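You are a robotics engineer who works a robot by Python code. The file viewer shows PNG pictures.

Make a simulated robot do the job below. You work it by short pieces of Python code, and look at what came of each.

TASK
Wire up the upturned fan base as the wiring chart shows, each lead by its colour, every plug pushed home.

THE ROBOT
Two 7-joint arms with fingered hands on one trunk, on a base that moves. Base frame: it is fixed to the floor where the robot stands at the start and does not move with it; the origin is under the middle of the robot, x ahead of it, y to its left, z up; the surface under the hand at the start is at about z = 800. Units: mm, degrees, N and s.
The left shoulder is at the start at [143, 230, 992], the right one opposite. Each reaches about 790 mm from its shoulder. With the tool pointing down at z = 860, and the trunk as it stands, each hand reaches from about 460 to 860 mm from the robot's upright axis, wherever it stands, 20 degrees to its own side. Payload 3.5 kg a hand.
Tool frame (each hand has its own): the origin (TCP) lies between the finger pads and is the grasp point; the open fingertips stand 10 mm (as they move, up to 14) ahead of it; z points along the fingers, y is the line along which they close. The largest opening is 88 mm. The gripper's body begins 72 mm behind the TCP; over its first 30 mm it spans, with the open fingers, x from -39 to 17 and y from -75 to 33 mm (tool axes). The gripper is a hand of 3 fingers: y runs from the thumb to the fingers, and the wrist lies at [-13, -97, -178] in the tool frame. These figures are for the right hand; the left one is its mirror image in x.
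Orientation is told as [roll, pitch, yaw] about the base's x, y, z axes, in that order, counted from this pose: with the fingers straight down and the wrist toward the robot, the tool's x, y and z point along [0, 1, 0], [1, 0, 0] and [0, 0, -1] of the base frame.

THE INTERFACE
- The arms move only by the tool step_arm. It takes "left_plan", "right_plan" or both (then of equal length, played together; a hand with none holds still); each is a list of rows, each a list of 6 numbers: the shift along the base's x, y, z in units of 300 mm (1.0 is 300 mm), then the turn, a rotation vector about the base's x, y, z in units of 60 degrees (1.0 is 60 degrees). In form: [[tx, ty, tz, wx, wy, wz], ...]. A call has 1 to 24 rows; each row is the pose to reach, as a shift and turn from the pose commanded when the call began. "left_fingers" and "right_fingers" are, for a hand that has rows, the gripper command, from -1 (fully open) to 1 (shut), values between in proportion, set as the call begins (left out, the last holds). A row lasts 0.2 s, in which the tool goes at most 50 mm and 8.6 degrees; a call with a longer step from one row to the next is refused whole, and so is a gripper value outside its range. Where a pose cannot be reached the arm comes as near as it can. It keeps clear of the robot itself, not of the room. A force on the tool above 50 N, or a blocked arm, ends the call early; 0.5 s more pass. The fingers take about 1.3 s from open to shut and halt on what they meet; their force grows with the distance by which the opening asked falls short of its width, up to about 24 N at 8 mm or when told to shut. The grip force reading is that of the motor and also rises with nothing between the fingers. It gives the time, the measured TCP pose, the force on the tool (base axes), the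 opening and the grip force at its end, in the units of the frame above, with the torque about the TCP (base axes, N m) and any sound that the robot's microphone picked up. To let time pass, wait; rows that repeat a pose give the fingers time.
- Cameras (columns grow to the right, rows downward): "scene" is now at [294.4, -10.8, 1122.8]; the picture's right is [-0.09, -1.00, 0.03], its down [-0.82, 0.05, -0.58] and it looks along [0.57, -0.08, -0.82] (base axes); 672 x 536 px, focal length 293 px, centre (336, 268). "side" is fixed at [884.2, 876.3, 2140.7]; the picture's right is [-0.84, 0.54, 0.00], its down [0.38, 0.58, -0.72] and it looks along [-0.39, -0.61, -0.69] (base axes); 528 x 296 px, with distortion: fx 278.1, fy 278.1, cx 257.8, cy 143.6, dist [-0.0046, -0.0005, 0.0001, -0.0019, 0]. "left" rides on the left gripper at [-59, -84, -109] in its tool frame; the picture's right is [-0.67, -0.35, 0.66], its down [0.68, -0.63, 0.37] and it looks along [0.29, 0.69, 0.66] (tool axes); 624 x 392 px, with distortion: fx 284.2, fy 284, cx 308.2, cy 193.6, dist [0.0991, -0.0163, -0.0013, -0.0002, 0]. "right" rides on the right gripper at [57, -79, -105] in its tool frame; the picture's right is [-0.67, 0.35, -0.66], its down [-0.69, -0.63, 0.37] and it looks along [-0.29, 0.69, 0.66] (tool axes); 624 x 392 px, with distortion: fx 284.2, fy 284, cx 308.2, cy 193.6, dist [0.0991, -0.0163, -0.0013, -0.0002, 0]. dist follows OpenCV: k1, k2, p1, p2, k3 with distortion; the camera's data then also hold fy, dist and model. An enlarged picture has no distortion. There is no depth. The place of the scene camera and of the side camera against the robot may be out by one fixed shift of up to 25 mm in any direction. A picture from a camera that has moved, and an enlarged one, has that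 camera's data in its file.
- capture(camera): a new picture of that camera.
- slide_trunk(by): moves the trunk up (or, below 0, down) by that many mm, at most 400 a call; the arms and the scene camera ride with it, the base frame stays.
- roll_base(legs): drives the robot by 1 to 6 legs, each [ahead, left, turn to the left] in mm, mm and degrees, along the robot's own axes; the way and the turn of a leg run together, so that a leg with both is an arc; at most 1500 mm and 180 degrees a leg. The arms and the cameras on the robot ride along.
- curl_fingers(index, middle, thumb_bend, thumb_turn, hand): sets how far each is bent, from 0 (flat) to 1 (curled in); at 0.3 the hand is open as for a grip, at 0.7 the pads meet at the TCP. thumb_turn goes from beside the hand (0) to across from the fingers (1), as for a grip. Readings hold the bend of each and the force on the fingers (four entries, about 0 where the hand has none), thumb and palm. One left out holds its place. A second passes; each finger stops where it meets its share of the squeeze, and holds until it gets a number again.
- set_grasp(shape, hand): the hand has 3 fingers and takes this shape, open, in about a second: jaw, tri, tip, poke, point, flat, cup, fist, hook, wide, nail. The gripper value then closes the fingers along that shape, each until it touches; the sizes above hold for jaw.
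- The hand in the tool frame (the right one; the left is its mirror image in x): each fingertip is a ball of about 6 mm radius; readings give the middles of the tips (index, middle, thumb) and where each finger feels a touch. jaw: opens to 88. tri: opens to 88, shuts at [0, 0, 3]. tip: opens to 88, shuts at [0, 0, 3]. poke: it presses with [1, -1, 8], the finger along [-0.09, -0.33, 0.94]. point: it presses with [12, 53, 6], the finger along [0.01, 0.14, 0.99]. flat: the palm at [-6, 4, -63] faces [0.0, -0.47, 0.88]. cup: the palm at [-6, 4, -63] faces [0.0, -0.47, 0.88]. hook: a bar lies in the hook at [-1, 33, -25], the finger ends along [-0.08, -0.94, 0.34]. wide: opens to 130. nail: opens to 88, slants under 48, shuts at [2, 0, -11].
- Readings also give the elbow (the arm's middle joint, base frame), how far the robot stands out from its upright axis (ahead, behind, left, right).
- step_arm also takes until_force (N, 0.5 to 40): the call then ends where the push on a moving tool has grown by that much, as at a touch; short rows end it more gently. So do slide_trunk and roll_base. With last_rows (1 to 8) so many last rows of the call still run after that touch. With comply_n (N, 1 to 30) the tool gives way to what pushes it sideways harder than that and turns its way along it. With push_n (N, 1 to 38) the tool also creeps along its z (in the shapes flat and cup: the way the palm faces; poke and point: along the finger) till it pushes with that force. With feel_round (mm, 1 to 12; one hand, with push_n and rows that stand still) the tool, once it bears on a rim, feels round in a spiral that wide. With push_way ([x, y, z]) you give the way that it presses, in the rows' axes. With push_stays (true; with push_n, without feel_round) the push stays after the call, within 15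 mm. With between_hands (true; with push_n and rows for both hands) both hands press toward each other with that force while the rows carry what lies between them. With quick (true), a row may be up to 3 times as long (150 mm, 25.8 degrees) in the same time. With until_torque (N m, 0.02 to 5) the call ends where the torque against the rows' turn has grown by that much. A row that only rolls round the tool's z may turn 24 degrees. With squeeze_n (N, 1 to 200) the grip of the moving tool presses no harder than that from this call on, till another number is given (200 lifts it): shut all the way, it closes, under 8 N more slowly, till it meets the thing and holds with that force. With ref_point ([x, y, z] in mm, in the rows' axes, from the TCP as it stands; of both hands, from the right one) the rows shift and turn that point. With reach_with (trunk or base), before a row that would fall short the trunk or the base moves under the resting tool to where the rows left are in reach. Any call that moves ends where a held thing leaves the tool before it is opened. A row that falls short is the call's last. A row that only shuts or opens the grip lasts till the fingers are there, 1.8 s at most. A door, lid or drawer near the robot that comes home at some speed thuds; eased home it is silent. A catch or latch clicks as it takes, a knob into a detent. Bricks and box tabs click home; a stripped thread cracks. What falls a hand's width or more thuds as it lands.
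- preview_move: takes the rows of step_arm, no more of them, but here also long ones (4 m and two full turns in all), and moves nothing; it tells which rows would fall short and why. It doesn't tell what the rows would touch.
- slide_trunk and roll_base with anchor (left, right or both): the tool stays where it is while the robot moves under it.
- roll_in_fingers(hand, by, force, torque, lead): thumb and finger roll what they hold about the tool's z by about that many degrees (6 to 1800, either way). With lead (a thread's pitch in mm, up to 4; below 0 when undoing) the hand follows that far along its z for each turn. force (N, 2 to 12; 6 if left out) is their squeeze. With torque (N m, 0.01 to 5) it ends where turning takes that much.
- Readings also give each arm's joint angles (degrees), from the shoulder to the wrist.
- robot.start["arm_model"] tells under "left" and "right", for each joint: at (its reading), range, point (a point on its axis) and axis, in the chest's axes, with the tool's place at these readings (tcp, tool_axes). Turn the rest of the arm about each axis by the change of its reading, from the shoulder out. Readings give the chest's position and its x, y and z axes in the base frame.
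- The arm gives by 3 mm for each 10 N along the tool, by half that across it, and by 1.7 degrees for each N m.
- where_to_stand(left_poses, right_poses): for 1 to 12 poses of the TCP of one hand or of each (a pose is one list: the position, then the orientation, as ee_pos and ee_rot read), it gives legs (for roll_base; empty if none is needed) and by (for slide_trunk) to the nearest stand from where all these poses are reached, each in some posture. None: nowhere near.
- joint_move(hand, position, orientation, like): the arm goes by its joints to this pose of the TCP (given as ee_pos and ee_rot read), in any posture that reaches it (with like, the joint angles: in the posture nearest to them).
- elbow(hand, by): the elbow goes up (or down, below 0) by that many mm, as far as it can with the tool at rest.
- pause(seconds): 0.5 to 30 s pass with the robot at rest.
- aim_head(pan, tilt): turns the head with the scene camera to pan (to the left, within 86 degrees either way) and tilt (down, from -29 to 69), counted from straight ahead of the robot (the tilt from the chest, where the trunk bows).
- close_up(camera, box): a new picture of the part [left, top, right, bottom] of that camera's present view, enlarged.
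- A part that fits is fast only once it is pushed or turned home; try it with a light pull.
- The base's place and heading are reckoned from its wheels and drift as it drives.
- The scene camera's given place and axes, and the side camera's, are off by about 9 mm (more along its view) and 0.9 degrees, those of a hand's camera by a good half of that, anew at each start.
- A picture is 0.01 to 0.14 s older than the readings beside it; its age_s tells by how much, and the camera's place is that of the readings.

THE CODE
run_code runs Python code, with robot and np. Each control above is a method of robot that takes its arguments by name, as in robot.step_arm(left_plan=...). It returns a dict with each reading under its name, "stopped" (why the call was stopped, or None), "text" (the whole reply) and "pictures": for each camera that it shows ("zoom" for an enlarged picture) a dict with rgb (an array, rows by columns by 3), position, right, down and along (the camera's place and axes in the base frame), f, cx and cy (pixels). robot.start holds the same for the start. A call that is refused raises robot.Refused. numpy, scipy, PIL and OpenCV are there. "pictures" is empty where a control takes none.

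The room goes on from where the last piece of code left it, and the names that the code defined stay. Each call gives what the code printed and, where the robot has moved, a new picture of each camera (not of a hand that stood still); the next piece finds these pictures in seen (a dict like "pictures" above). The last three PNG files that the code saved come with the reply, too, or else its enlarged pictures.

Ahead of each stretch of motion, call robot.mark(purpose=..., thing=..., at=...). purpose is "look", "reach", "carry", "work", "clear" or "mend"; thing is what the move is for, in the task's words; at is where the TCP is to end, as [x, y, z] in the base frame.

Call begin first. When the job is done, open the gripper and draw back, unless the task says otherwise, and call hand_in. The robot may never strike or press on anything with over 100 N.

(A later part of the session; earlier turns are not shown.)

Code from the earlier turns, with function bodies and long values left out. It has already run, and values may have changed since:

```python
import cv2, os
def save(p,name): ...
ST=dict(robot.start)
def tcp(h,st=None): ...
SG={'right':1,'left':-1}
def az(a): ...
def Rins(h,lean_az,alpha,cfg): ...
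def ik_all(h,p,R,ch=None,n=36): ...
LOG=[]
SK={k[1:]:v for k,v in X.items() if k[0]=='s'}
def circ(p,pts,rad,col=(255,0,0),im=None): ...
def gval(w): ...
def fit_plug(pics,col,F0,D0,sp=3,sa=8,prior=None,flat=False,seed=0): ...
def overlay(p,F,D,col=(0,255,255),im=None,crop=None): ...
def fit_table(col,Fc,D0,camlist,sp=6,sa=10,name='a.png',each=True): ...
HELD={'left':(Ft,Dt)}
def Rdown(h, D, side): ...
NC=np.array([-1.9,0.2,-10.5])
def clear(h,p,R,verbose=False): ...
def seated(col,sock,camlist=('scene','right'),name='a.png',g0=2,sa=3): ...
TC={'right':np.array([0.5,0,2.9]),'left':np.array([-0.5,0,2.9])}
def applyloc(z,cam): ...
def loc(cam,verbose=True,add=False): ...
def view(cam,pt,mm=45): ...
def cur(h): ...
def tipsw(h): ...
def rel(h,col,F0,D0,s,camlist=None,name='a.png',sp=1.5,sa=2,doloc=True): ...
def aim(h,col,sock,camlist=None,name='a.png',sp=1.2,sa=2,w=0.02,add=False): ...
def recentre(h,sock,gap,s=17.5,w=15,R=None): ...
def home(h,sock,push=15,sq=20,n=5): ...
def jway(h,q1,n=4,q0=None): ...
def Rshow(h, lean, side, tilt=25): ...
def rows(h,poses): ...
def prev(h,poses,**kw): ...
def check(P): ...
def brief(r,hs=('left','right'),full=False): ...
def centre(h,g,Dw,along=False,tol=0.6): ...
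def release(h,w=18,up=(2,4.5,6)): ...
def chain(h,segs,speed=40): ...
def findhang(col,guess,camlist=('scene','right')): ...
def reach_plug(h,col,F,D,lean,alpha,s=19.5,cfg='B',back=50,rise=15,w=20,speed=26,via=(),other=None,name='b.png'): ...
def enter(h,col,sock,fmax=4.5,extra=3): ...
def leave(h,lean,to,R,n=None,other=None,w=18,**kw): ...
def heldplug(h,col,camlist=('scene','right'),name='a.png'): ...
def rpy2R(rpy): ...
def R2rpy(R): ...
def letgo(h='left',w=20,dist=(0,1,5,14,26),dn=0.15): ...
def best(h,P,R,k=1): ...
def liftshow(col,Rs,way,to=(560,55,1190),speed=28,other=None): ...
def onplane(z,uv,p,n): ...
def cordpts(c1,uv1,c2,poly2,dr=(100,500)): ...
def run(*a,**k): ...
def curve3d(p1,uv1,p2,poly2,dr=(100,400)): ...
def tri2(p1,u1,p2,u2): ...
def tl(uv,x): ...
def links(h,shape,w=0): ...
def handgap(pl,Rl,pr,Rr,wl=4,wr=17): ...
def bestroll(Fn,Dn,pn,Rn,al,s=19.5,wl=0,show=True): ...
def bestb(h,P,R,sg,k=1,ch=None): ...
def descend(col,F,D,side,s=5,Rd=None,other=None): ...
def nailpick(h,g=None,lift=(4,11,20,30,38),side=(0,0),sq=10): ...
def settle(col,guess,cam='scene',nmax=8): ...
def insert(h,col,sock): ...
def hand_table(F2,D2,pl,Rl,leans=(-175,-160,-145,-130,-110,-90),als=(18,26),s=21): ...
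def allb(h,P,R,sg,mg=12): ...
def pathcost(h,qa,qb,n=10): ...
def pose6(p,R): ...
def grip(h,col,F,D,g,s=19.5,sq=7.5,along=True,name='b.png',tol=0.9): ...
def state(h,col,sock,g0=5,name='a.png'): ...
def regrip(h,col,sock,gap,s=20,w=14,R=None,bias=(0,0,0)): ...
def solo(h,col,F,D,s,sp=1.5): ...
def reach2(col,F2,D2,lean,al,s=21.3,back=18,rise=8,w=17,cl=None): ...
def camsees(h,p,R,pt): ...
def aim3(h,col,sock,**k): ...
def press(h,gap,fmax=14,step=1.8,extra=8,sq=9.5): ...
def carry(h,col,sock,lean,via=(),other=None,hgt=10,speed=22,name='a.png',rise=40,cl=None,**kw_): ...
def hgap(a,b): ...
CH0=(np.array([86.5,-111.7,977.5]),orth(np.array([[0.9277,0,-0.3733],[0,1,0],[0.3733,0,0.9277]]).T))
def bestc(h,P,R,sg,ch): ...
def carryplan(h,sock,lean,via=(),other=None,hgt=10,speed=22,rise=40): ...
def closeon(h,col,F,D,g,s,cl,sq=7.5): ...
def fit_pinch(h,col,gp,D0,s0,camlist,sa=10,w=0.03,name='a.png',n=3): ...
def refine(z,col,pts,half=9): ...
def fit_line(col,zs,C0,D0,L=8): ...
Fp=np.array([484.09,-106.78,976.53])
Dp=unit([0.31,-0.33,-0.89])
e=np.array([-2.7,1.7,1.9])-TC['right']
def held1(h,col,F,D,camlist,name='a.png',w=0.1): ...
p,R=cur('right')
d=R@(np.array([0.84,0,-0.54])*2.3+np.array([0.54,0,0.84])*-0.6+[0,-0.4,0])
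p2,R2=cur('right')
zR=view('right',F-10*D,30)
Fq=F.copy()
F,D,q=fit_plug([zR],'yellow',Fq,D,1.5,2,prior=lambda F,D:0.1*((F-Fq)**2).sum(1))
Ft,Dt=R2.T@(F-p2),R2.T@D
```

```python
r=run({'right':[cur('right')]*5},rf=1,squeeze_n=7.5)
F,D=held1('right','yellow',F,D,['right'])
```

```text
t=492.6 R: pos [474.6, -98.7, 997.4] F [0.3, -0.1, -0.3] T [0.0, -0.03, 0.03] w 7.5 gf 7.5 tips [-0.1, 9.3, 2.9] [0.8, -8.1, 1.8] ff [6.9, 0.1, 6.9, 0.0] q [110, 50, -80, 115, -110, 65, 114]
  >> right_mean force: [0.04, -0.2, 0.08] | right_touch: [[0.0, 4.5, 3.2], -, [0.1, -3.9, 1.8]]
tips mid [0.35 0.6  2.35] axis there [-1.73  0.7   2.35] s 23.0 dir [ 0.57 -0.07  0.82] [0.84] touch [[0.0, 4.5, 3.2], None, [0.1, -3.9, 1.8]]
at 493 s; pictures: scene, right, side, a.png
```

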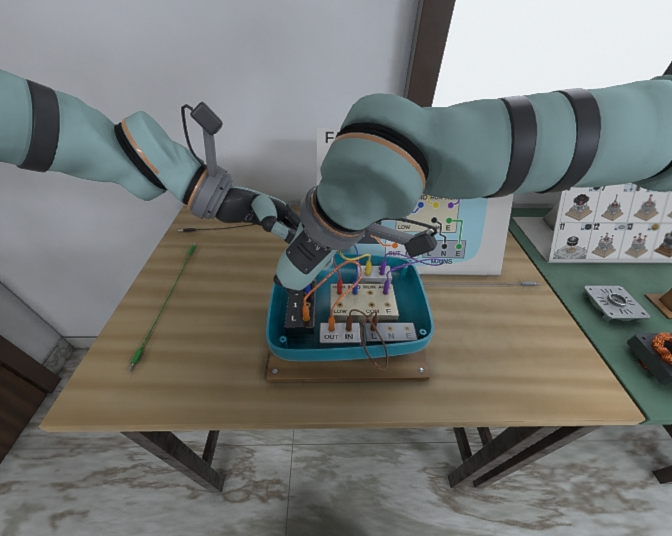

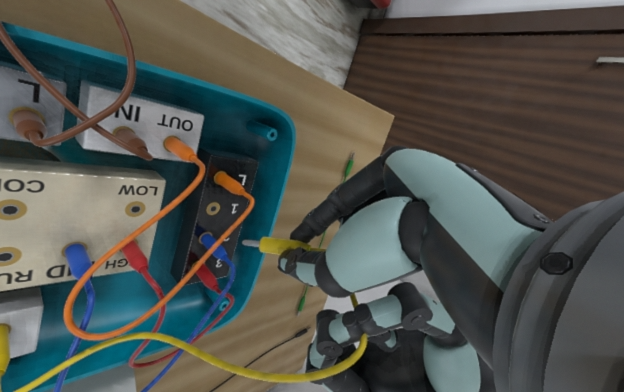

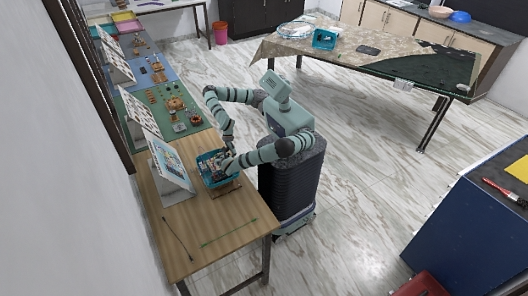

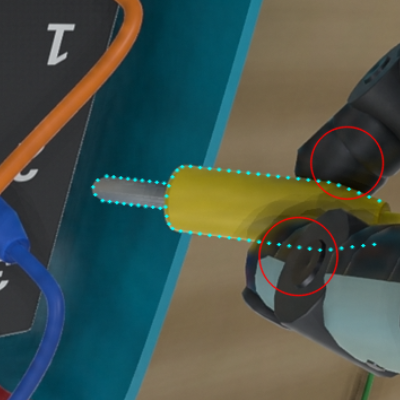

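```python
print(type(LOG),len(LOG)); print(LOG[-1] if len(str(LOG[-1]))<600 else list(LOG[-1].keys()) if isinstance(LOG[-1],dict) else str(LOG[-1])[:600])
o1=fit_table('green',np.array([477,200,804.5]),az(177),['scene','side'],name='a.png')
o2=fit_table('green',np.array([759,184,804.5]),az(-3),['scene','side'],name='b.png')
for nm,Fq,Dq in(('n',np.array([477,200,804.5]),az(177)),('f',np.array([759,184,804.5]),az(-3))):
    for side in(1,-1):
        Rd=Rdown('left',Dq,side); Pq=Fq-5.5*Dq-Rd@NC; Pq[2]=796
        print(nm,side,'pos',bestb('left',Pq,Rd,1,k=2),'neg',bestb('left',Pq,Rd,-1,k=2))
```

```text
<class 'list'> 227
['stopped', 'text', 'time_s', 'left_ee_pos', 'left_ee_rot', 'left_force', 'left_mean force', 'left_ft_torque', 'left_grip_width', 'left_grip_force', 'left_shape', 'left_bend', 'left_finger forces', 'left_fingertips', 'left_joint angles', 'left_elbow', 'right_ee_pos', 'right_ee_rot', 'right_force', 'right_mean force', 'right_ft_torque', 'right_grip_width', 'right_grip_force', 'right_shape', 'right_bend', 'right_finger forces', 'right_fingertips', 'right_touch', 'right_joint angles', 'right_elbow', "right joints allow a turn about the tool's z of", 'trunk travel left (down, up)', 'robot x, y, heading', 'stands out', 'chest position', 'chest axes', 'head pan, tilt']
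green scene [464.29 203.5  804.5 ] az 176.2 [0.89]
green side [463.55 202.81 804.5 ] az 177.1 [0.63]
green scene [774.18 183.66 804.5 ] az -3.5 [0.81]
green side [772.56 183.15 804.5 ] az -4.0 [0.65]
n 1 pos [([96, 60, -110, 104, -142, 105, -57], 22), ([109, 55, -128, 104, -127, 89, -47], 19)] neg [([64, 60, -68, 104, 103, -137, -164], 8), ([51, 55, -50, 104, 107, -157, -158], 7)]
n -1 pos [([43, 67, -40, 83, -95, 86, 73], 61), ([56, 73, -61, 83, -77, 75, 72], 61)] neg [([33, 49, -10, 83, 125, -113, -42], 39), ([36, 59, -23, 83, 129, -99, -49], 35)]
f 1 pos [] neg []
f -1 pos [] neg []
at 493 s; pictures: a.png, b.png
```

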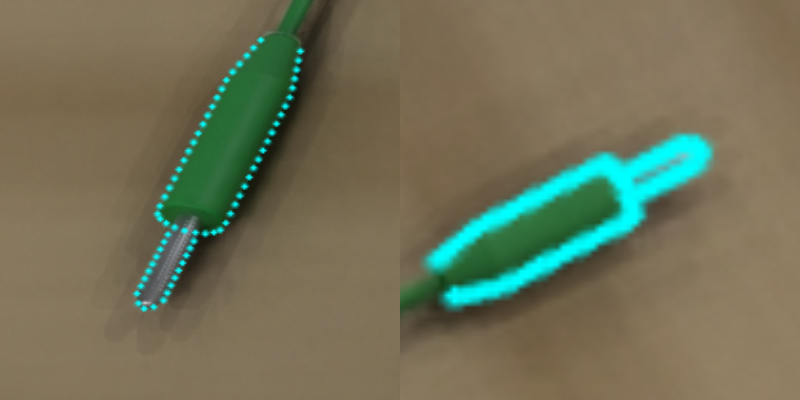

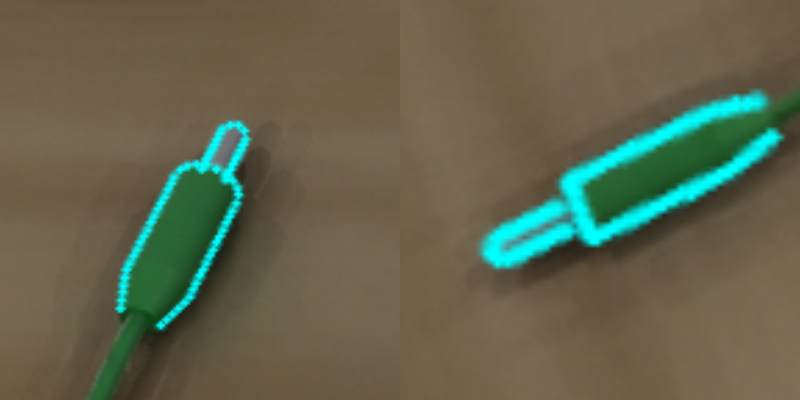

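```python
for r_ in LOG:
    t=r_.get('left_touch')
    if isinstance(t,list) and t[0] and t[2]:
        tp=np.array(r_['left_fingertips'])[[0,2]]; tc=np.array([t[0],t[2]])
        print(r_['time_s'],np.round(r_['left_ee_pos']).astype(int),'w',r_['left_grip_width'],'gf',r_['left_grip_force'],'ff',r_['left_finger forces'][0],'tipz',tp[:,2],'off %.1f'%((tc[:,2].mean()-tp[:,2].mean())),'x %.1f'%(tc[:,0].mean()-tp[:,0].mean()))
```

```text
.1 gf 2.4 ff 2.7 tipz [ -9.4 -11. ] off -0.7 x -0.3
60.3 [464  41 838] w 4.8 gf 3.9 ff 2.4 tipz [ -9.4 -11. ] off 0.0 x -0.6
61.7 [473  45 847] w 4.4 gf 5.8 ff 3.9 tipz [-11.2 -12.5] off 1.7 x -0.0
67.7 [ 534   61 1180] w 2.4 gf 5.3 ff 4.9 tipz [-10.8 -10.2] off 2.6 x 0.5
71.9 [ 534   64 1179] w 2.4 gf 5.2 ff 4.9 tipz [-10.8 -10.2] off 3.2 x 1.2
73.6 [ 534   64 1179] w 2.4 gf 5.3 ff 4.9 tipz [-10.8 -10.2] off 2.6 x -0.0
76.7 [ 554  -46 1020] w 2.2 gf 5.3 ff 5.0 tipz [-10.3 -10.9] off 3.6 x 1.3
77.6 [ 554  -46 1020] w 2.2 gf 5.3 ff 5.0 tipz [-10.3 -10.9] off 3.5 x 1.3
80.3 [ 554  -46 1020] w 3.1 gf 5.6 ff 4.9 tipz [-10.3 -11.9] off 3.9 x 1.6
81.5 [ 554  -46 1020] w 3.1 gf 5.2 ff 4.9 tipz [-10.3 -11.9] off 4.6 x 1.7
83.0 [ 554  -46 1020] w 3.1 gf 5.3 ff 4.8 tipz [-10.3 -11.9] off 4.0 x 1.8
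84.6 [ 554  -46 1021] w 3.1 gf 5.3 ff 5.0 tipz [-10.3 -11.9] off 4.2 x 2.2
85.8 [ 554  -46 1020] w 3.1 gf 5.6 ff 4.9 tipz [-10.3 -11.9] off 4.1 x 1.9
86.7 [ 554  -46 1020] w 3.1 gf 5.2 ff 4.9 tipz [-10.3 -11.9] off 4.7 x 1.4
88.2 [ 554  -46 1020] w 3.1 gf 5.1 ff 4.9 tipz [-10.3 -11.9] off 4.0 x 1.9
89.9 [ 554  -46 1020] w 3.1 gf 5.5 ff 4.8 tipz [-10.3 -11.9] off 4.2 x 1.4
91.2 [ 553  -45 1021] w 3.1 gf 5.2 ff 5.0 tipz [-10.3 -11.9] off 4.0 x 2.0
92.6 [ 555  -45 1021] w 3.1 gf 5.1 ff 4.9 tipz [-10.3 -11.9] off 3.9 x 1.4
95.4 [ 553  -44 1021] w 3.0 gf 5.1 ff 4.9 tipz [-10.3 -12. ] off 3.8 x 0.1
96.5 [ 554  -46 1021] w 3.0 gf 5.5 ff 5.0 tipz [-10.3 -12. ] off 4.1 x 0.2
98.3 [ 554  -46 1021] w 3.0 gf 5.1 ff 5.0 tipz [-10.3 -12. ] off 4.5 x 0.6
100.2 [ 553  -46 1022] w 2.7 gf 8.2 ff 5.2 tipz [ -9.8 -10.8] off 3.4 x 0.3
101.3 [ 553  -46 1021] w 1.8 gf 5.5 ff 5.7 tipz [-9.8 -9.8] off 2.5 x 1.1
137.2 [637 103 794] w 19.6 gf 0.0 ff 1.5 tipz [-10.6 -12.6] off 6.5 x -0.8
138.3 [638 103 794] w 7.0 gf 6.2 ff 2.5 tipz [-11.3 -11.8] off 3.8 x -0.0
139.8 [638 102 832] w 3.7 gf 10.0 ff 7.8 tipz [ -9.6 -12.4] off 0.9 x 0.7
144.5 [ 560   55 1188] w 3.2 gf 10.0 ff 7.8 tipz [-10.4 -12. ] off 2.4 x 1.2
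149.6 [ 561   55 1188] w 3.2 gf 10.1 ff 7.8 tipz [-10.4 -12. ] off 2.1 x 1.2
150.7 [ 561   55 1188] w 3.2 gf 10.0 ff 7.9 tipz [-10.4 -12. ] off 2.2 x 1.1
152.1 [ 561   55 1188] w 3.2 gf 10.5 ff 7.9 tipz [-10.4 -12. ] off 2.5 x 1.2
153.6 [ 561   55 1188] w 3.2 gf 10.4 ff 7.9 tipz [-10.4 -12. ] off 2.5 x 1.1
157.6 [ 565  -96 1012] w 2.5 gf 10.1 ff 9.4 tipz [-10.4 -11. ] off 3.3 x 2.1
160.4 [ 565  -96 1012] w 2.5 gf 10.1 ff 9.5 tipz [-10.4 -11. ] off 2.9 x 2.0
162.3 [ 564  -94 1012] w 1.4 gf 10.1 ff 8.5 tipz [ -9.8 -10.6] off 3.0 x 0.8
163.3 [ 565  -95 1012] w 1.4 gf 10.2 ff 8.4 tipz [ -9.8 -10.6] off 3.2 x 0.3
165.4 [ 565  -94 1012] w 1.4 gf 9.4 ff 8.5 tipz [ -9.8 -10.6] off 3.4 x 0.8
167.4 [ 565  -94 1012] w 1.3 gf 9.8 ff 8.7 tipz [ -9.8 -10.6] off 2.3 x 0.9
167.9 [ 565  -94 1012] w 1.3 gf 9.8 ff 8.6 tipz [ -9.8 -10.6] off 3.1 x 1.4
169.2 [ 565  -94 1012] w 1.2 gf 10.0 ff 9.2 tipz [ -9.8 -11.1] off 3.2 x 1.2
193.6 [540  55 794] w 5.3 gf 5.7 ff 7.0 tipz [-10.5 -11.9] off 1.1 x -0.4
195.0 [540  56 832] w 3.4 gf 10.0 ff 7.7 tipz [-10.4 -11.9] off 1.8 x 0.4
200.1 [ 558   54 1191] w 2.9 gf 10.3 ff 8.6 tipz [-11. -11.] off 0.9 x 0.6
203.8 [ 558   54 1190] w 2.8 gf 10.0 ff 8.9 tipz [-11. -11.] off 1.4 x 1.7
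204.7 [ 560   55 1189] w 2.8 gf 9.9 ff 8.8 tipz [-11. -11.] off 1.9 x 1.0
206.2 [ 560   55 1189] w 2.8 gf 9.9 ff 8.8 tipz [-11. -11.] off 2.2 x 0.8
209.7 [ 499  -45 1016] w 3.2 gf 9.9 ff 7.0 tipz [-11.  -12.2] off 1.9 x 0.5
212.5 [ 499  -45 1015] w 3.2 gf 10.2 ff 7.0 tipz [-11.  -12.2] off 2.2 x 0.7
214.5 [ 499  -45 1015] w 3.2 gf 9.6 ff 7.1 tipz [-11.  -12.2] off 2.2 x 0.4
215.6 [ 499  -45 1016] w 3.2 gf 10.2 ff 7.1 tipz [-11.  -12.2] off 2.5 x -0.2
218.0 [ 505  -44 1012] w 3.2 gf 9.7 ff 7.4 tipz [-10.9 -12.2] off 3.0 x -0.3
219.3 [ 506  -44 1011] w 3.2 gf 10.1 ff 10.0 tipz [-10.9 -12.2] off 3.1 x 1.2
290.6 [799 236 795] w 21.1 gf 0.1 ff 2.1 tipz [-11.6 -10.9] off 7.1 x 0.1
291.7 [800 236 795] w 6.0 gf 5.7 ff 4.0 tipz [-10.8 -11.6] off 2.8 x -0.1
293.1 [794 234 833] w 4.1 gf 10.1 ff 7.8 tipz [-10.8 -11.5] off 1.0 x 0.3
298.0 [ 560   54 1190] w 2.9 gf 9.7 ff 7.4 tipz [-10.8 -11.5] off 1.7 x 0.4
305.3 [ 560   54 1190] w 2.9 gf 9.6 ff 7.5 tipz [-10.8 -11.5] off 1.8 x 0.4
307.5 [ 560   54 1190] w 2.6 gf 10.1 ff 7.9 tipz [-12.2 -10.8] off 3.5 x 1.0
309.0 [ 560   54 1190] w 1.9 gf 6.8 ff 6.7 tipz [-10.8 -11. ] off 3.6 x 0.7
310.8 [ 560   54 1190] w 1.9 gf 5.7 ff 5.9 tipz [-10.1 -10.4] off 2.2 x 0.4
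312.7 [ 560   54 1190] w 2.3 gf 6.3 ff 5.6 tipz [-10.1 -10.4] off 2.2 x 0.6
316.2 [ 549  -35 1013] w 1.6 gf 6.0 ff 5.9 tipz [-10.1 -10.9] off 3.3 x 1.2
319.1 [ 548  -36 1014] w 1.6 gf 6.1 ff 6.0 tipz [-10.1 -10.9] off 3.6 x 1.4
321.0 [ 548  -36 1014] w 1.6 gf 6.4 ff 5.9 tipz [-10.1 -10.9] off 3.5 x 1.9
322.1 [ 548  -36 1015] w 1.6 gf 5.7 ff 5.4 tipz [-10.1 -11. ] off 4.1 x 2.2
325.5 [ 548  -35 1014] w 2.3 gf 6.1 ff 5.7 tipz [-10.2 -11. ] off 2.9 x 1.2
326.8 [ 548  -35 1014] w 2.6 gf 5.9 ff 5.6 tipz [-10.2 -11. ] off 3.0 x 1.1
327.3 [ 548  -35 1014] w 2.6 gf 5.6 ff 5.7 tipz [-10.2 -11. ] off 2.7 x 1.0
328.6 [ 548  -36 1014] w 2.0 gf 5.7 ff 5.1 tipz [-10.2 -11. ] off 3.5 x 1.0
357.1 [382  36 797] w 19.7 gf 0.1 ff 2.1 tipz [-11.2 -10.8] off 6.0 x -1.1
358.2 [382  36 796] w 5.7 gf 6.3 ff 3.5 tipz [-10.4 -10.5] off 2.2 x -0.5
359.6 [396  45 833] w 3.2 gf 7.8 ff 6.7 tipz [-10.5 -12.4] off 1.5 x 0.6
363.9 [ 481   50 1188] w 2.0 gf 7.7 ff 6.0 tipz [ -9.6 -11.1] off 1.9 x 0.8
366.6 [ 481   50 1189] w 2.1 gf 8.2 ff 6.3 tipz [ -9.6 -10.8] off 1.9 x 1.8
368.5 [ 481   50 1189] w 2.1 gf 7.5 ff 6.4 tipz [ -9.6 -10.8] off 1.4 x 1.6
370.3 [ 481   51 1189] w 2.1 gf 8.0 ff 6.5 tipz [ -9.6 -10.8] off 1.4 x 0.9
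370.9 [ 481   51 1189] w 2.2 gf 8.1 ff 6.9 tipz [ -9.6 -11.4] off 2.4 x 0.5
372.6 [ 481   51 1189] w 2.2 gf 8.0 ff 7.0 tipz [ -9.6 -11.4] off 3.2 x 1.0
374.7 [ 476   -1 1016] w 2.2 gf 7.9 ff 7.0 tipz [ -9.6 -11.4] off 2.9 x 1.2
377.6 [ 476    0 1015] w 2.2 gf 7.9 ff 7.1 tipz [ -9.6 -11.4] off 2.7 x 1.4
379.3 [ 476    0 1015] w 2.2 gf 8.3 ff 7.2 tipz [ -9.6 -11.4] off 2.4 x 1.2
380.7 [ 476    0 1015] w 2.2 gf 7.7 ff 7.1 tipz [ -9.6 -11.4] off 2.8 x 1.2
381.6 [ 476    0 1015] w 2.2 gf 7.6 ff 7.1 tipz [ -9.6 -11.4] off 2.3 x 0.6
383.0 [ 476    0 1015] w 2.2 gf 7.6 ff 7.1 tipz [ -9.6 -11.4] off 2.6 x 0.9
384.5 [ 476    0 1015] w 2.0 gf 8.0 ff 7.2 tipz [ -9.6 -11.6] off 2.6 x 0.6
385.5 [ 476    0 1015] w 2.0 gf 8.1 ff 7.3 tipz [ -9.6 -11.6] off 2.7 x 0.8
389.1 [ 506   -4 1015] w 1.7 gf 7.8 ff 6.6 tipz [-10.6 -11.8] off 3.9 x 1.3
390.2 [ 506   -4 1015] w 1.7 gf 8.4 ff 6.7 tipz [-10.6 -11.8] off 4.4 x 1.1
391.7 [ 506   -4 1015] w 1.8 gf 8.1 ff 6.7 tipz [-10.6 -11.8] off 4.2 x 1.2
409.0 [590 164 796] w 6.8 gf 5.6 ff 3.1 tipz [-11.2 -11.4] off 2.0 x 0.2
410.4 [593 163 831] w 3.6 gf 8.2 ff 6.4 tipz [-10.2 -12.4] off 1.6 x 0.9
413.4 [ 597  118 1008] w 3.3 gf 8.2 ff 6.3 tipz [-11.3 -12.4] off 3.6 x 0.7
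416.4 [ 506   40 1190] w 1.7 gf 8.0 ff 6.5 tipz [-11.3 -10.9] off 4.7 x 2.5
419.2 [ 506   40 1189] w 1.7 gf 8.1 ff 7.7 tipz [-11.3 -10.9] off 5.2 x 2.6
421.4 [ 506   40 1189] w 1.7 gf 8.1 ff 7.7 tipz [-11.3 -10.9] off 5.4 x 2.5
424.0 [ 505   40 1189] w 1.6 gf 5.5 ff 4.0 tipz [ -9.7 -10.9] off 4.1 x 2.2
424.7 [ 505   40 1190] w 1.6 gf 4.9 ff 4.1 tipz [ -9.7 -10.9] off 4.4 x 2.4
426.2 [ 505   40 1190] w 1.6 gf 5.4 ff 4.0 tipz [ -9.7 -10.9] off 4.0 x 2.2
438.3 [500  -1 964] w 5.1 gf 7.3 ff 0.7 tipz [-10.3 -10.8] off -0.9 x 0.5
442.6 [ 524  -98 1031] w 3.0 gf 7.7 ff 5.0 tipz [-10.9 -12. ] off -1.4 x -0.1
445.5 [ 523  -98 1031] w 2.4 gf 7.5 ff 6.1 tipz [-11.2 -11.9] off -1.8 x -0.0
447.6 [ 523  -98 1031] w 2.4 gf 7.5 ff 6.0 tipz [-11.2 -11.9] off -1.3 x 0.5
448.3 [ 523  -98 1031] w 2.4 gf 7.8 ff 6.1 tipz [-11.2 -11.9] off -1.4 x 0.6
450.3 [ 522  -98 1031] w 2.4 gf 8.0 ff 6.0 tipz [-11.2 -11.9] off -1.1 x 0.7
451.3 [ 522  -98 1032] w 2.4 gf 7.4 ff 6.0 tipz [-11.2 -11.9] off -1.6 x 0.5
454.7 [ 523  -98 1031] w 2.5 gf 7.4 ff 6.0 tipz [-11.2 -12.7] off -0.9 x -0.4
456.1 [ 522  -98 1032] w 2.0 gf 7.5 ff 6.0 tipz [-11.2 -11.9] off -1.5 x 0.3
at 493 s; pictures: none, as the robot has not moved
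```

```python
print(ST['chest position'],ST['chest axes'],CH0,ST['trunk travel left (down, up)'],ST['stands out'],ST['robot x, y, heading'])
print(sorted({(round(r_['trunk travel left (down, up)'][0]),tuple(np.round(r_['chest position']))) for r_ in LOG if 'chest position' in r_})[:40])
Gn=(np.array([464.2,203.4,804.5]),az(176.5)); Gf=(np.array([774,183.6,804.5]),az(-3.7))
zs=[view(c,np.array([841,212,804.5]),45) for c in('scene','side')]; save(np.hstack([cv2.resize(z['rgb'],(int(z['rgb'].shape[1]*400/z['rgb'].shape[0]),400)) for z in zs]),'a.png')
ob=fit_table('black',np.array([839,226,804.5]),az(97),['scene','side'],name='b.png')
def pickpose(Fq,Dq,side,h='left'):
    Rd=Rdown(h,Dq,side); Pq=Fq-5.5*Dq-Rd@(NC*[SG['left']*SG[h],1,1]); Pq[2]=796; return Pq,Rd
for nm,(Fq,Dq) in(('gn',Gn),('gf',Gf),('bl',(np.array([839,226,804.5]),az(97)))):
    Pq,Rd=pickpose(Fq,Dq,1)
    print(nm,robot.where_to_stand(left_poses=[pose6(Pq,Rd)])['text'].split('\n')[0])
    for chn,ch in(('now',None),('CH0',CH0)):
        print('  ',chn,[(np.round(o[0]).astype(int).tolist(),round(o[1])) for sg in(1,-1) for o in sorted([o for o in ik_all('left',Pq,Rd,ch,30) if o[0][5]*sg>0 and o[0][2]<0],key=lambda o:-o[1])[:2]])
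```

```text
[31.4, -112.4, 1108.5] [[0.9814, 0.0001, -0.1921], [-0.0002, 1.0, -0.0002], [0.1921, 0.0002, 0.9814]] (array([  86.5, -111.7,  977.5]), array([[ 0.93,  0.  ,  0.37],
       [ 0.  ,  1.  ,  0.  ],
       [-0.37,  0.  ,  0.93]])) [-186.0, 268.0] [577.0, 230.0, 408.0, 396.0] [-0.3, -112.4, 0.2]
[(-186, (np.float64(29.0), np.float64(-112.0), np.float64(1107.0))), (-186, (np.float64(30.0), np.float64(-113.0), np.float64(1106.0))), (-186, (np.float64(30.0), np.float64(-111.0), np.float64(1106.0))), (-186, (np.float64(31.0), np.float64(-113.0), np.float64(1106.0))), (-186, (np.float64(31.0), np.float64(-112.0), np.float64(1105.0))), (-186, (np.float64(31.0), np.float64(-112.0), np.float64(1106.0))), (-186, (np.float64(31.0), np.float64(-112.0), np.float64(1107.0))), (-186, (np.float64(31.0), np.float64(-112.0), np.float64(1108.0))), (-186, (np.float64(31.0), np.float64(-111.0), np.float64(1106.0))), (-186, (np.float64(31.0), np.float64(-110.0), np.float64(1108.0))), (-186, (np.float64(32.0), np.float64(-113.0), np.float64(1106.0))), (-186, (np.float64(32.0), np.float64(-113.0), np.float64(1107.0))), (-186, (np.float64(32.0), np.float64(-112.0), np.float64(1107.0))), (-186, (np.float64(32.0), np.float64(-112.0), np.float64(1108.0))), (-186, (np.float64(32.0), np.float64(-111.0), np.float64(1107.0))), (-186, (np.float64(32.0), np.float64(-110.0), np.float64(1107.0))), (-185, (np.float64(29.0), np.float64(-112.0), np.float64(1106.0))), (-185, (np.float64(30.0), np.float64(-112.0), np.float64(1106.0))), (-185, (np.float64(31.0), np.float64(-113.0), np.float64(1105.0))), (-185, (np.float64(31.0), np.float64(-112.0), np.float64(1105.0))), (-185, (np.float64(31.0), np.float64(-112.0), np.float64(1106.0))), (-185, (np.float64(31.0), np.float64(-112.0), np.float64(1107.0))),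 (-185, (np.float64(32.0), np.float64(-113.0), np.float64(1106.0))), (-185, (np.float64(32.0), np.float64(-110.0), np.float64(1106.0))), (-185, (np.float64(33.0), np.float64(-112.0), np.float64(1104.0))), (-75, (np.float64(84.0), np.float64(-112.0), np.float64(979.0))), (-75, (np.float64(84.0), np.float64(-111.0), np.float64(980.0))), (-75, (np.float64(85.0), np.float64(-113.0), np.float64(978.0))), (-75, (np.float64(85.0), np.float64(-113.0), np.float64(979.0))), (-75, (np.float64(85.0), np.float64(-112.0), np.float64(977.0))), (-75, (np.float64(85.0), np.float64(-112.0), np.float64(978.0))), (-75, (np.float64(85.0), np.float64(-112.0), np.float64(979.0))), (-75, (np.float64(85.0), np.float64(-111.0), np.float64(978.0))), (-75, (np.float64(86.0), np.float64(-113.0), np.float64(978.0))), (-75, (np.float64(86.0), np.float64(-113.0), np.float64(979.0))), (-75, (np.float64(86.0), np.float64(-112.0), np.float64(977.0))), (-75, (np.float64(86.0), np.float64(-112.0), np.float64(978.0))), (-75, (np.float64(86.0), np.float64(-112.0), np.float64(979.0))), (-75, (np.float64(86.0), np.float64(-112.0), np.float64(980.0))), (-75, (np.float64(86.0), np.float64(-111.0), np.float64(978.0)))]
black scene [842.72 226.46 804.5 ] az 92.1 [0.53]
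black side [840.52 225.49 804.5 ] az 93.2 [0.47]
gn legs: []
   now [([100, 61, -116, 107, -139, 100, -53], 25), ([110, 56, -130, 107, -127, 88, -45], 17), ([60, 61, -65, 107, 104, -140, -162], 10), ([50, 56, -51, 107, 107, -157, -156], 7)]
   CH0 [([117, 82, -98, 129, -148, 133, -73], 15), ([139, 78, -124, 129, -132, 115, -61], 15), ([117, 82, -98, 129, 130, -133, -155], 15), ([92, 81, -70, 129, 142, -156, -140], 8)]
gf legs: [[150.0, 75.0, 0.0], [0.0, 0.0, -15.0]]
   now []
   CH0 []
bl legs: [[150.0, 0.0, 0.0]]
   now []
   CH0 []
at 493 s; pictures: scene, side, a.png, b.png
```

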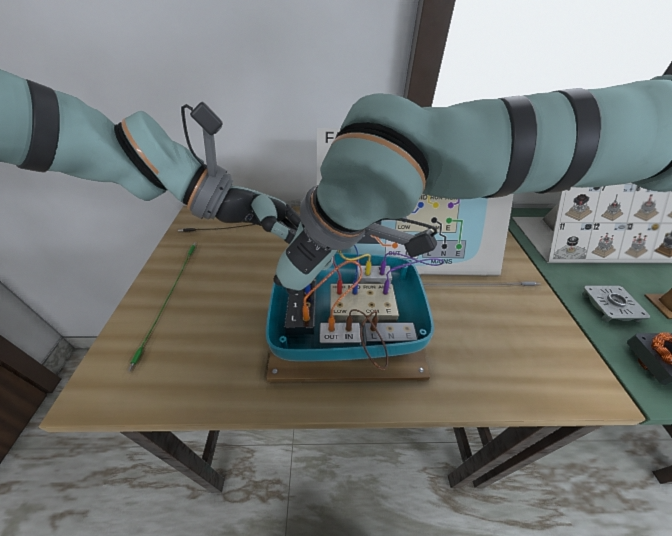

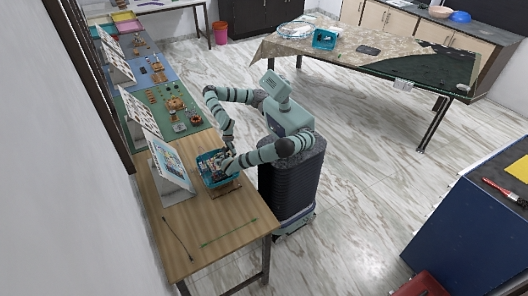

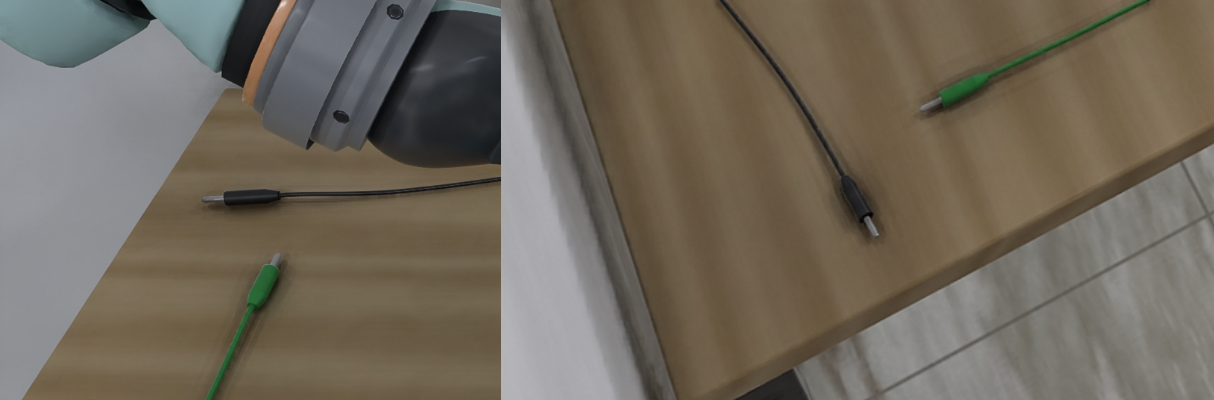

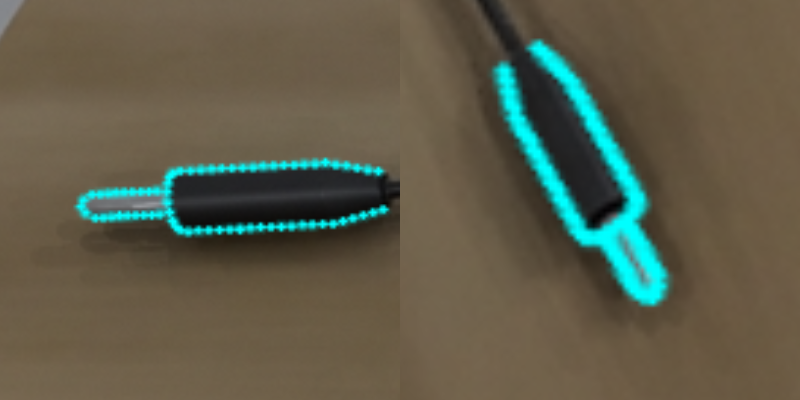

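```python
Bl=(np.array([842,226.2,804.5]),az(92.5))
pl,Rl=cur('left'); robot.mark(purpose='clear',thing='yellow lead',at=[float(v) for v in pl-Rl[:,2]*60])
print([round(handgap(pl-Rl[:,2]*s,Rl,*cur('right'),22,5)) for s in(0,5,15,30,60)])
r=run({'left':[(pl-Rl[:,2]*s,Rl) for s in(0,1,7,20,40,55,60)]},lf=gval(22))
F,D=held1('right','yellow',F,D,['right','left'])
for lean in (-105,-120,-135):
    Ri=Rins('right',lean,34,'B'); P_=SK['RUN']+[0,0,21]; print(lean,clear('right',P_,Ri),best('right',P_,Ri))
```

```text
[14, 19, 28, 41, 68]
t=495.1 L: pos [516.0, -66.1, 1056.9] F [-0.7, -0.4, 0.2] T [0.0, 0.02, -0.03] w 22.6 gf 0.2 tips [-2.0, 17.5, -11.3] [-1.9, -17.9, -11.2] ff [0.0, 0.1, 0.0, 0.0] q [130, 54, -132, 86, 2, 63, 169]
  >> right_touch: [[1.4, 5.6, 3.2], -, [-0.1, -3.8, 3.0]]
tips mid [0.35 0.6  2.35] axis there [-1.36  0.62  2.35] s 22.8 dir [ 0.58 -0.06  0.81] [0.81, 0.04] touch [[1.4, 5.6, 3.2], None, [-0.1, -3.8, 3.0]]
-105 (8.6, 'plugs', 'thumb') [([90, 52, -80, 75, -67, 97, 7], 67)]
-120 (17.2, 'plugs', 'thumb') [([78, 56, -63, 86, -75, 86, 30], 58)]
-135 (14.7, 'plugs', 'thumb') [([76, 61, -65, 96, -72, 67, 51], 48)]
at 495 s; pictures: scene, left, side, a.png
```

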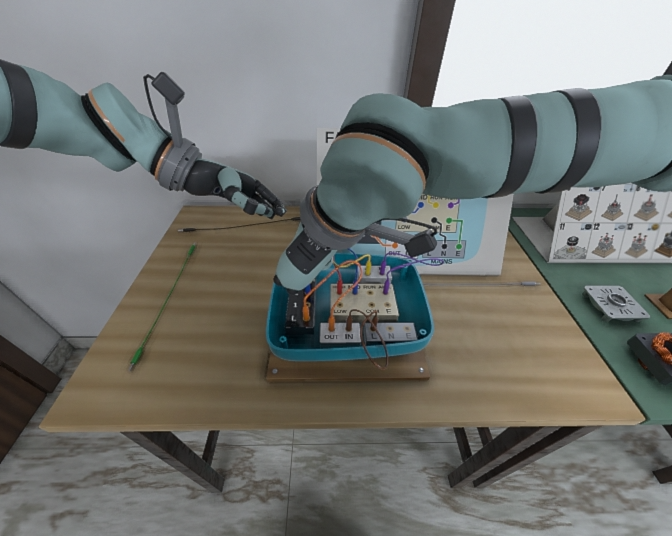

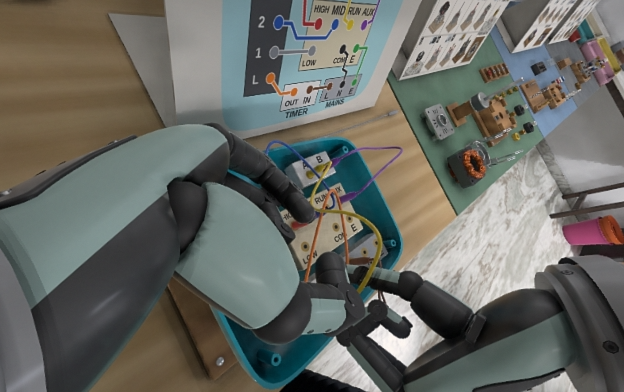

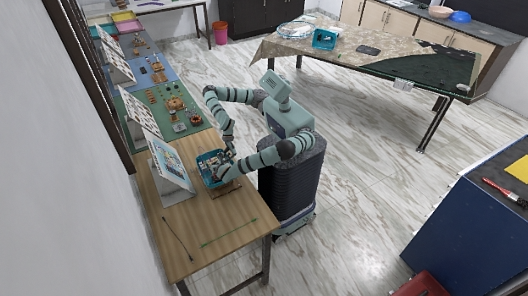

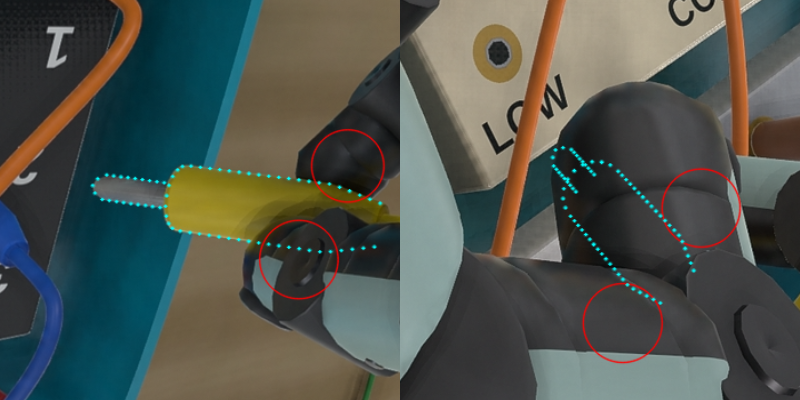

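```python
Ft,Dt=HELD['right']; HELD['right']=(Ft-1.7*np.array([-0.39,0.54,0.74]),Dt)
T,D=carry('right','yellow','RUN',-123,via=[(481,-135,1016),(504,-200,1014)],rise=40,cl=['right','scene'],speed=20)
```

```text
t=498.2 R: pos [513.6, -205.1, 946.3] F [0.2, 0.4, 1.2] T [0.0, -0.01, 0.0] w 6.9 gf 7.5 tips [-0.1, 9.3, 2.9] [0.8, -8.1, 1.8] ff [7.0, 0.0, 6.8, 0.0] q [82, 60, -66, 89, -66, 81, 35]
  >> right_touch: [[1.6, 4.7, 3.2], -, [-0.1, -4.3, 1.3]]
 loc right 5 sockets: shift [ 0.35  0.07 -1.05] turn [-0.   -0.01 -0.02]
 loc scene 5 sockets: shift [ 0.07  0.05 -0.31] turn [ 0.02  0.07 -0.01]
tip - socket [-0.64  2.26  9.24] dir [ 0.    0.07 -1.  ] tilt 4.1 q [0.54, 0.27] in hand [11.81  1.15 18.44] [ 0.53 -0.02  0.85]
at 498 s; pictures: scene, right, side, a.png
```

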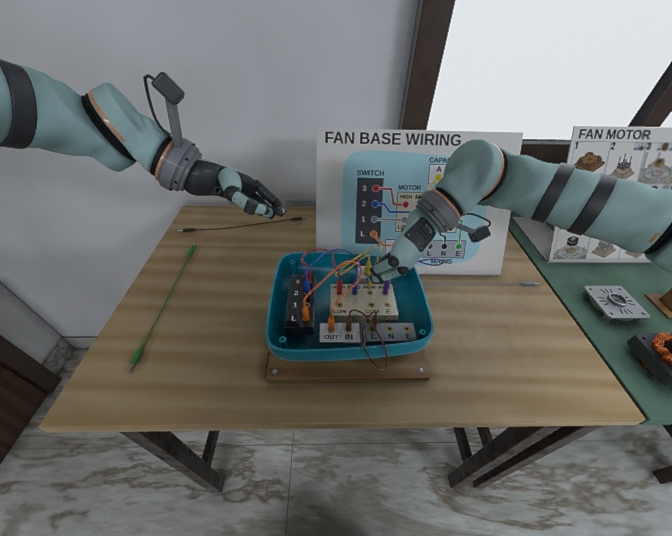

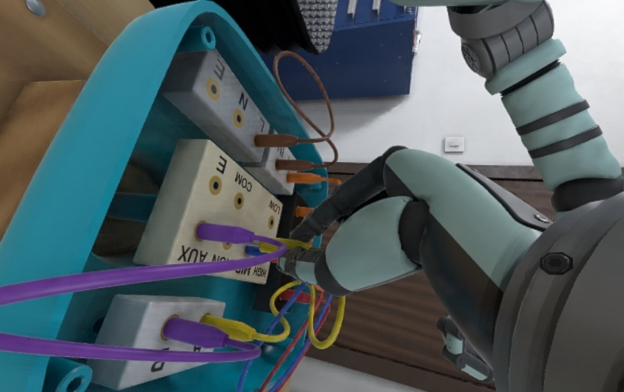

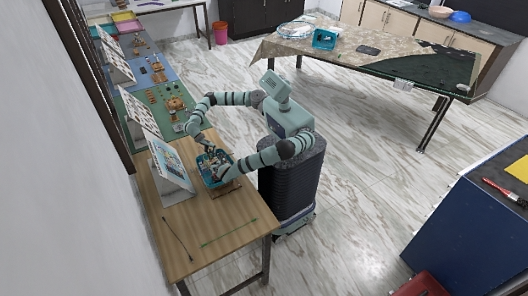

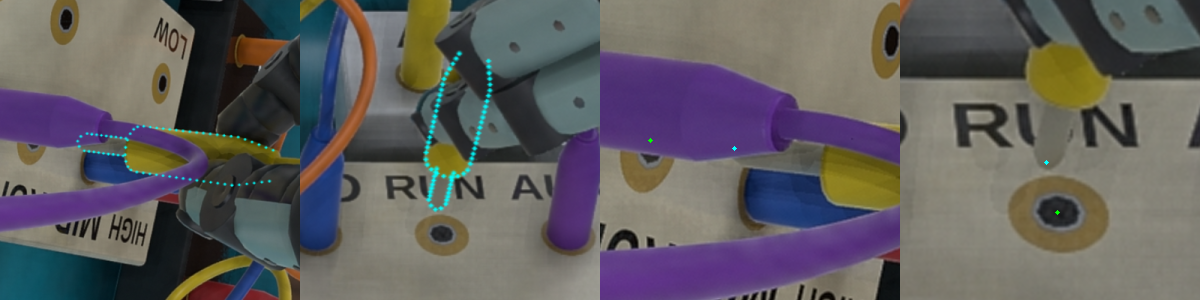

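```python
T,D=aim('right','yellow','RUN',camlist=['right','scene'],name='b.png',sp=1.0,sa=4,w=0.005)
if np.linalg.norm(T-SK['RUN']-[-0.64,2.26,9.24])<0.8:
    print(insert('right','yellow','RUN'))
```

```text
loc right 5 sockets: shift [ 0.35  0.07 -1.05] turn [-0.   -0.01 -0.02]
 loc scene 5 sockets: shift [ 0.06  0.05 -0.3 ] turn [ 0.02  0.07 -0.01]
tip - socket [-0.65  2.38  9.25] dir [ 0.    0.08 -1.  ] tilt 4.4 q [0.52, 0.27] in hand [11.79  1.17 18.45] [ 0.52 -0.02  0.85]
t=500.9 R: pos [513.1, -205.2, 929.5] F [1.1, -0.6, 0.1] T [-0.03, 0.0, -0.02] w 7.3 gf 7.7 tips [-0.1, 9.3, 2.9] [0.8, -8.1, 1.8] ff [7.1, 0.0, 7.1, 0.1] q [84, 58, -69, 89, -69, 82, 37]
  >> right_touch: [[0.9, 5.2, 2.8], -, [-0.4, -4.3, 2.7]] | stopped in row 11 (right hand): the force on the tool changed by as much as was asked; the commanded pose now 
RUN gap 9.0 side [-2.24  0.38] tilt 9.1 | axis in pinch [3.21 4.79] s 16.8 [0.31, 0.22]
NOT PRESSED 8.979305744114754 [3.21 4.79 2.9 ] [0.9, -0.4]
False
at 501 s; pictures: scene, right, side, b.png, a.png
```

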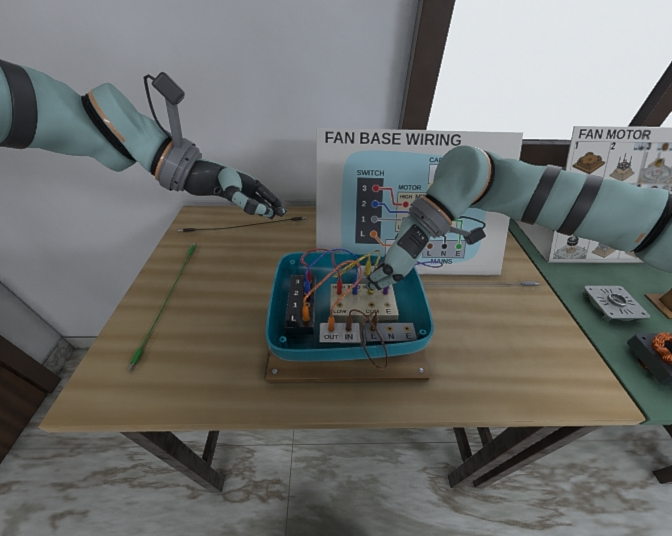

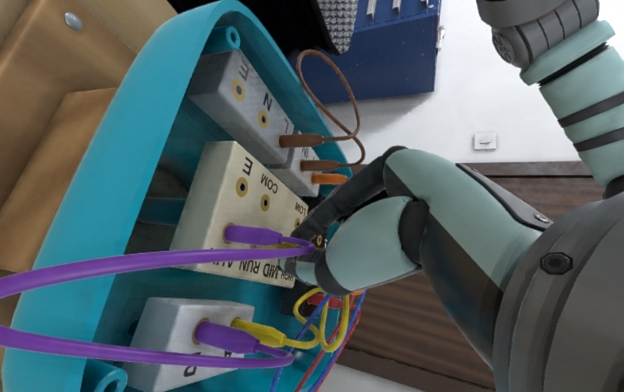

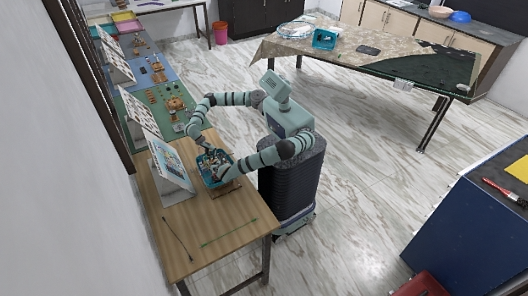

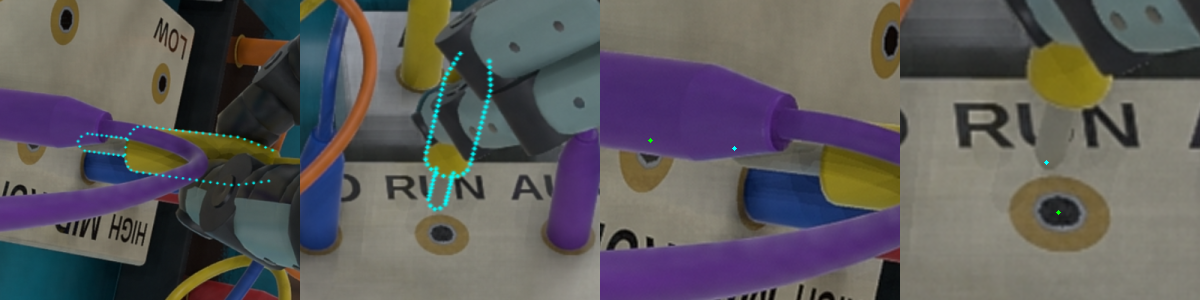

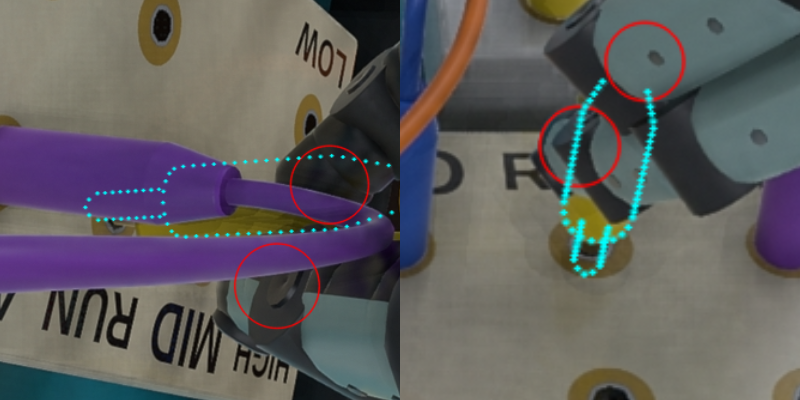

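```python
r=press('right',6.3)
loc('scene',False); Fs,Ds=seated('yellow','RUN',('scene',),g0=1)
zs=[view(c,SK['RUN']+[0,0,8],22) for c in('scene','right')]; save(np.hstack([cv2.resize(z['rgb'],(int(z['rgb'].shape[1]*400/z['rgb'].shape[0]),400)) for z in zs]),'b.png')
```

```text
t=502.8 R: pos [511.3, -205.2, 920.9] F [1.2, -2.5, 10.1] T [0.01, -0.02, -0.03] w 5.8 gf 9.3 tips [-0.1, 9.3, 2.9] [-1.6, -7.0, 2.4] ff [8.9, 0.0, 10.1, 0.1] q [83, 58, -69, 88, -69, 81, 37]
  >> right_touch: [[0.4, 5.3, 3.1], -, [-0.9, -3.0, 2.4]] | heard: snap
RUN front - socket [-0.01 -0.1  -0.42] dir [ 0.04 -0.06 -1.  ] tilt 4.1 [0.13]
at 503 s; pictures: scene, right, side, a.png, b.png
```

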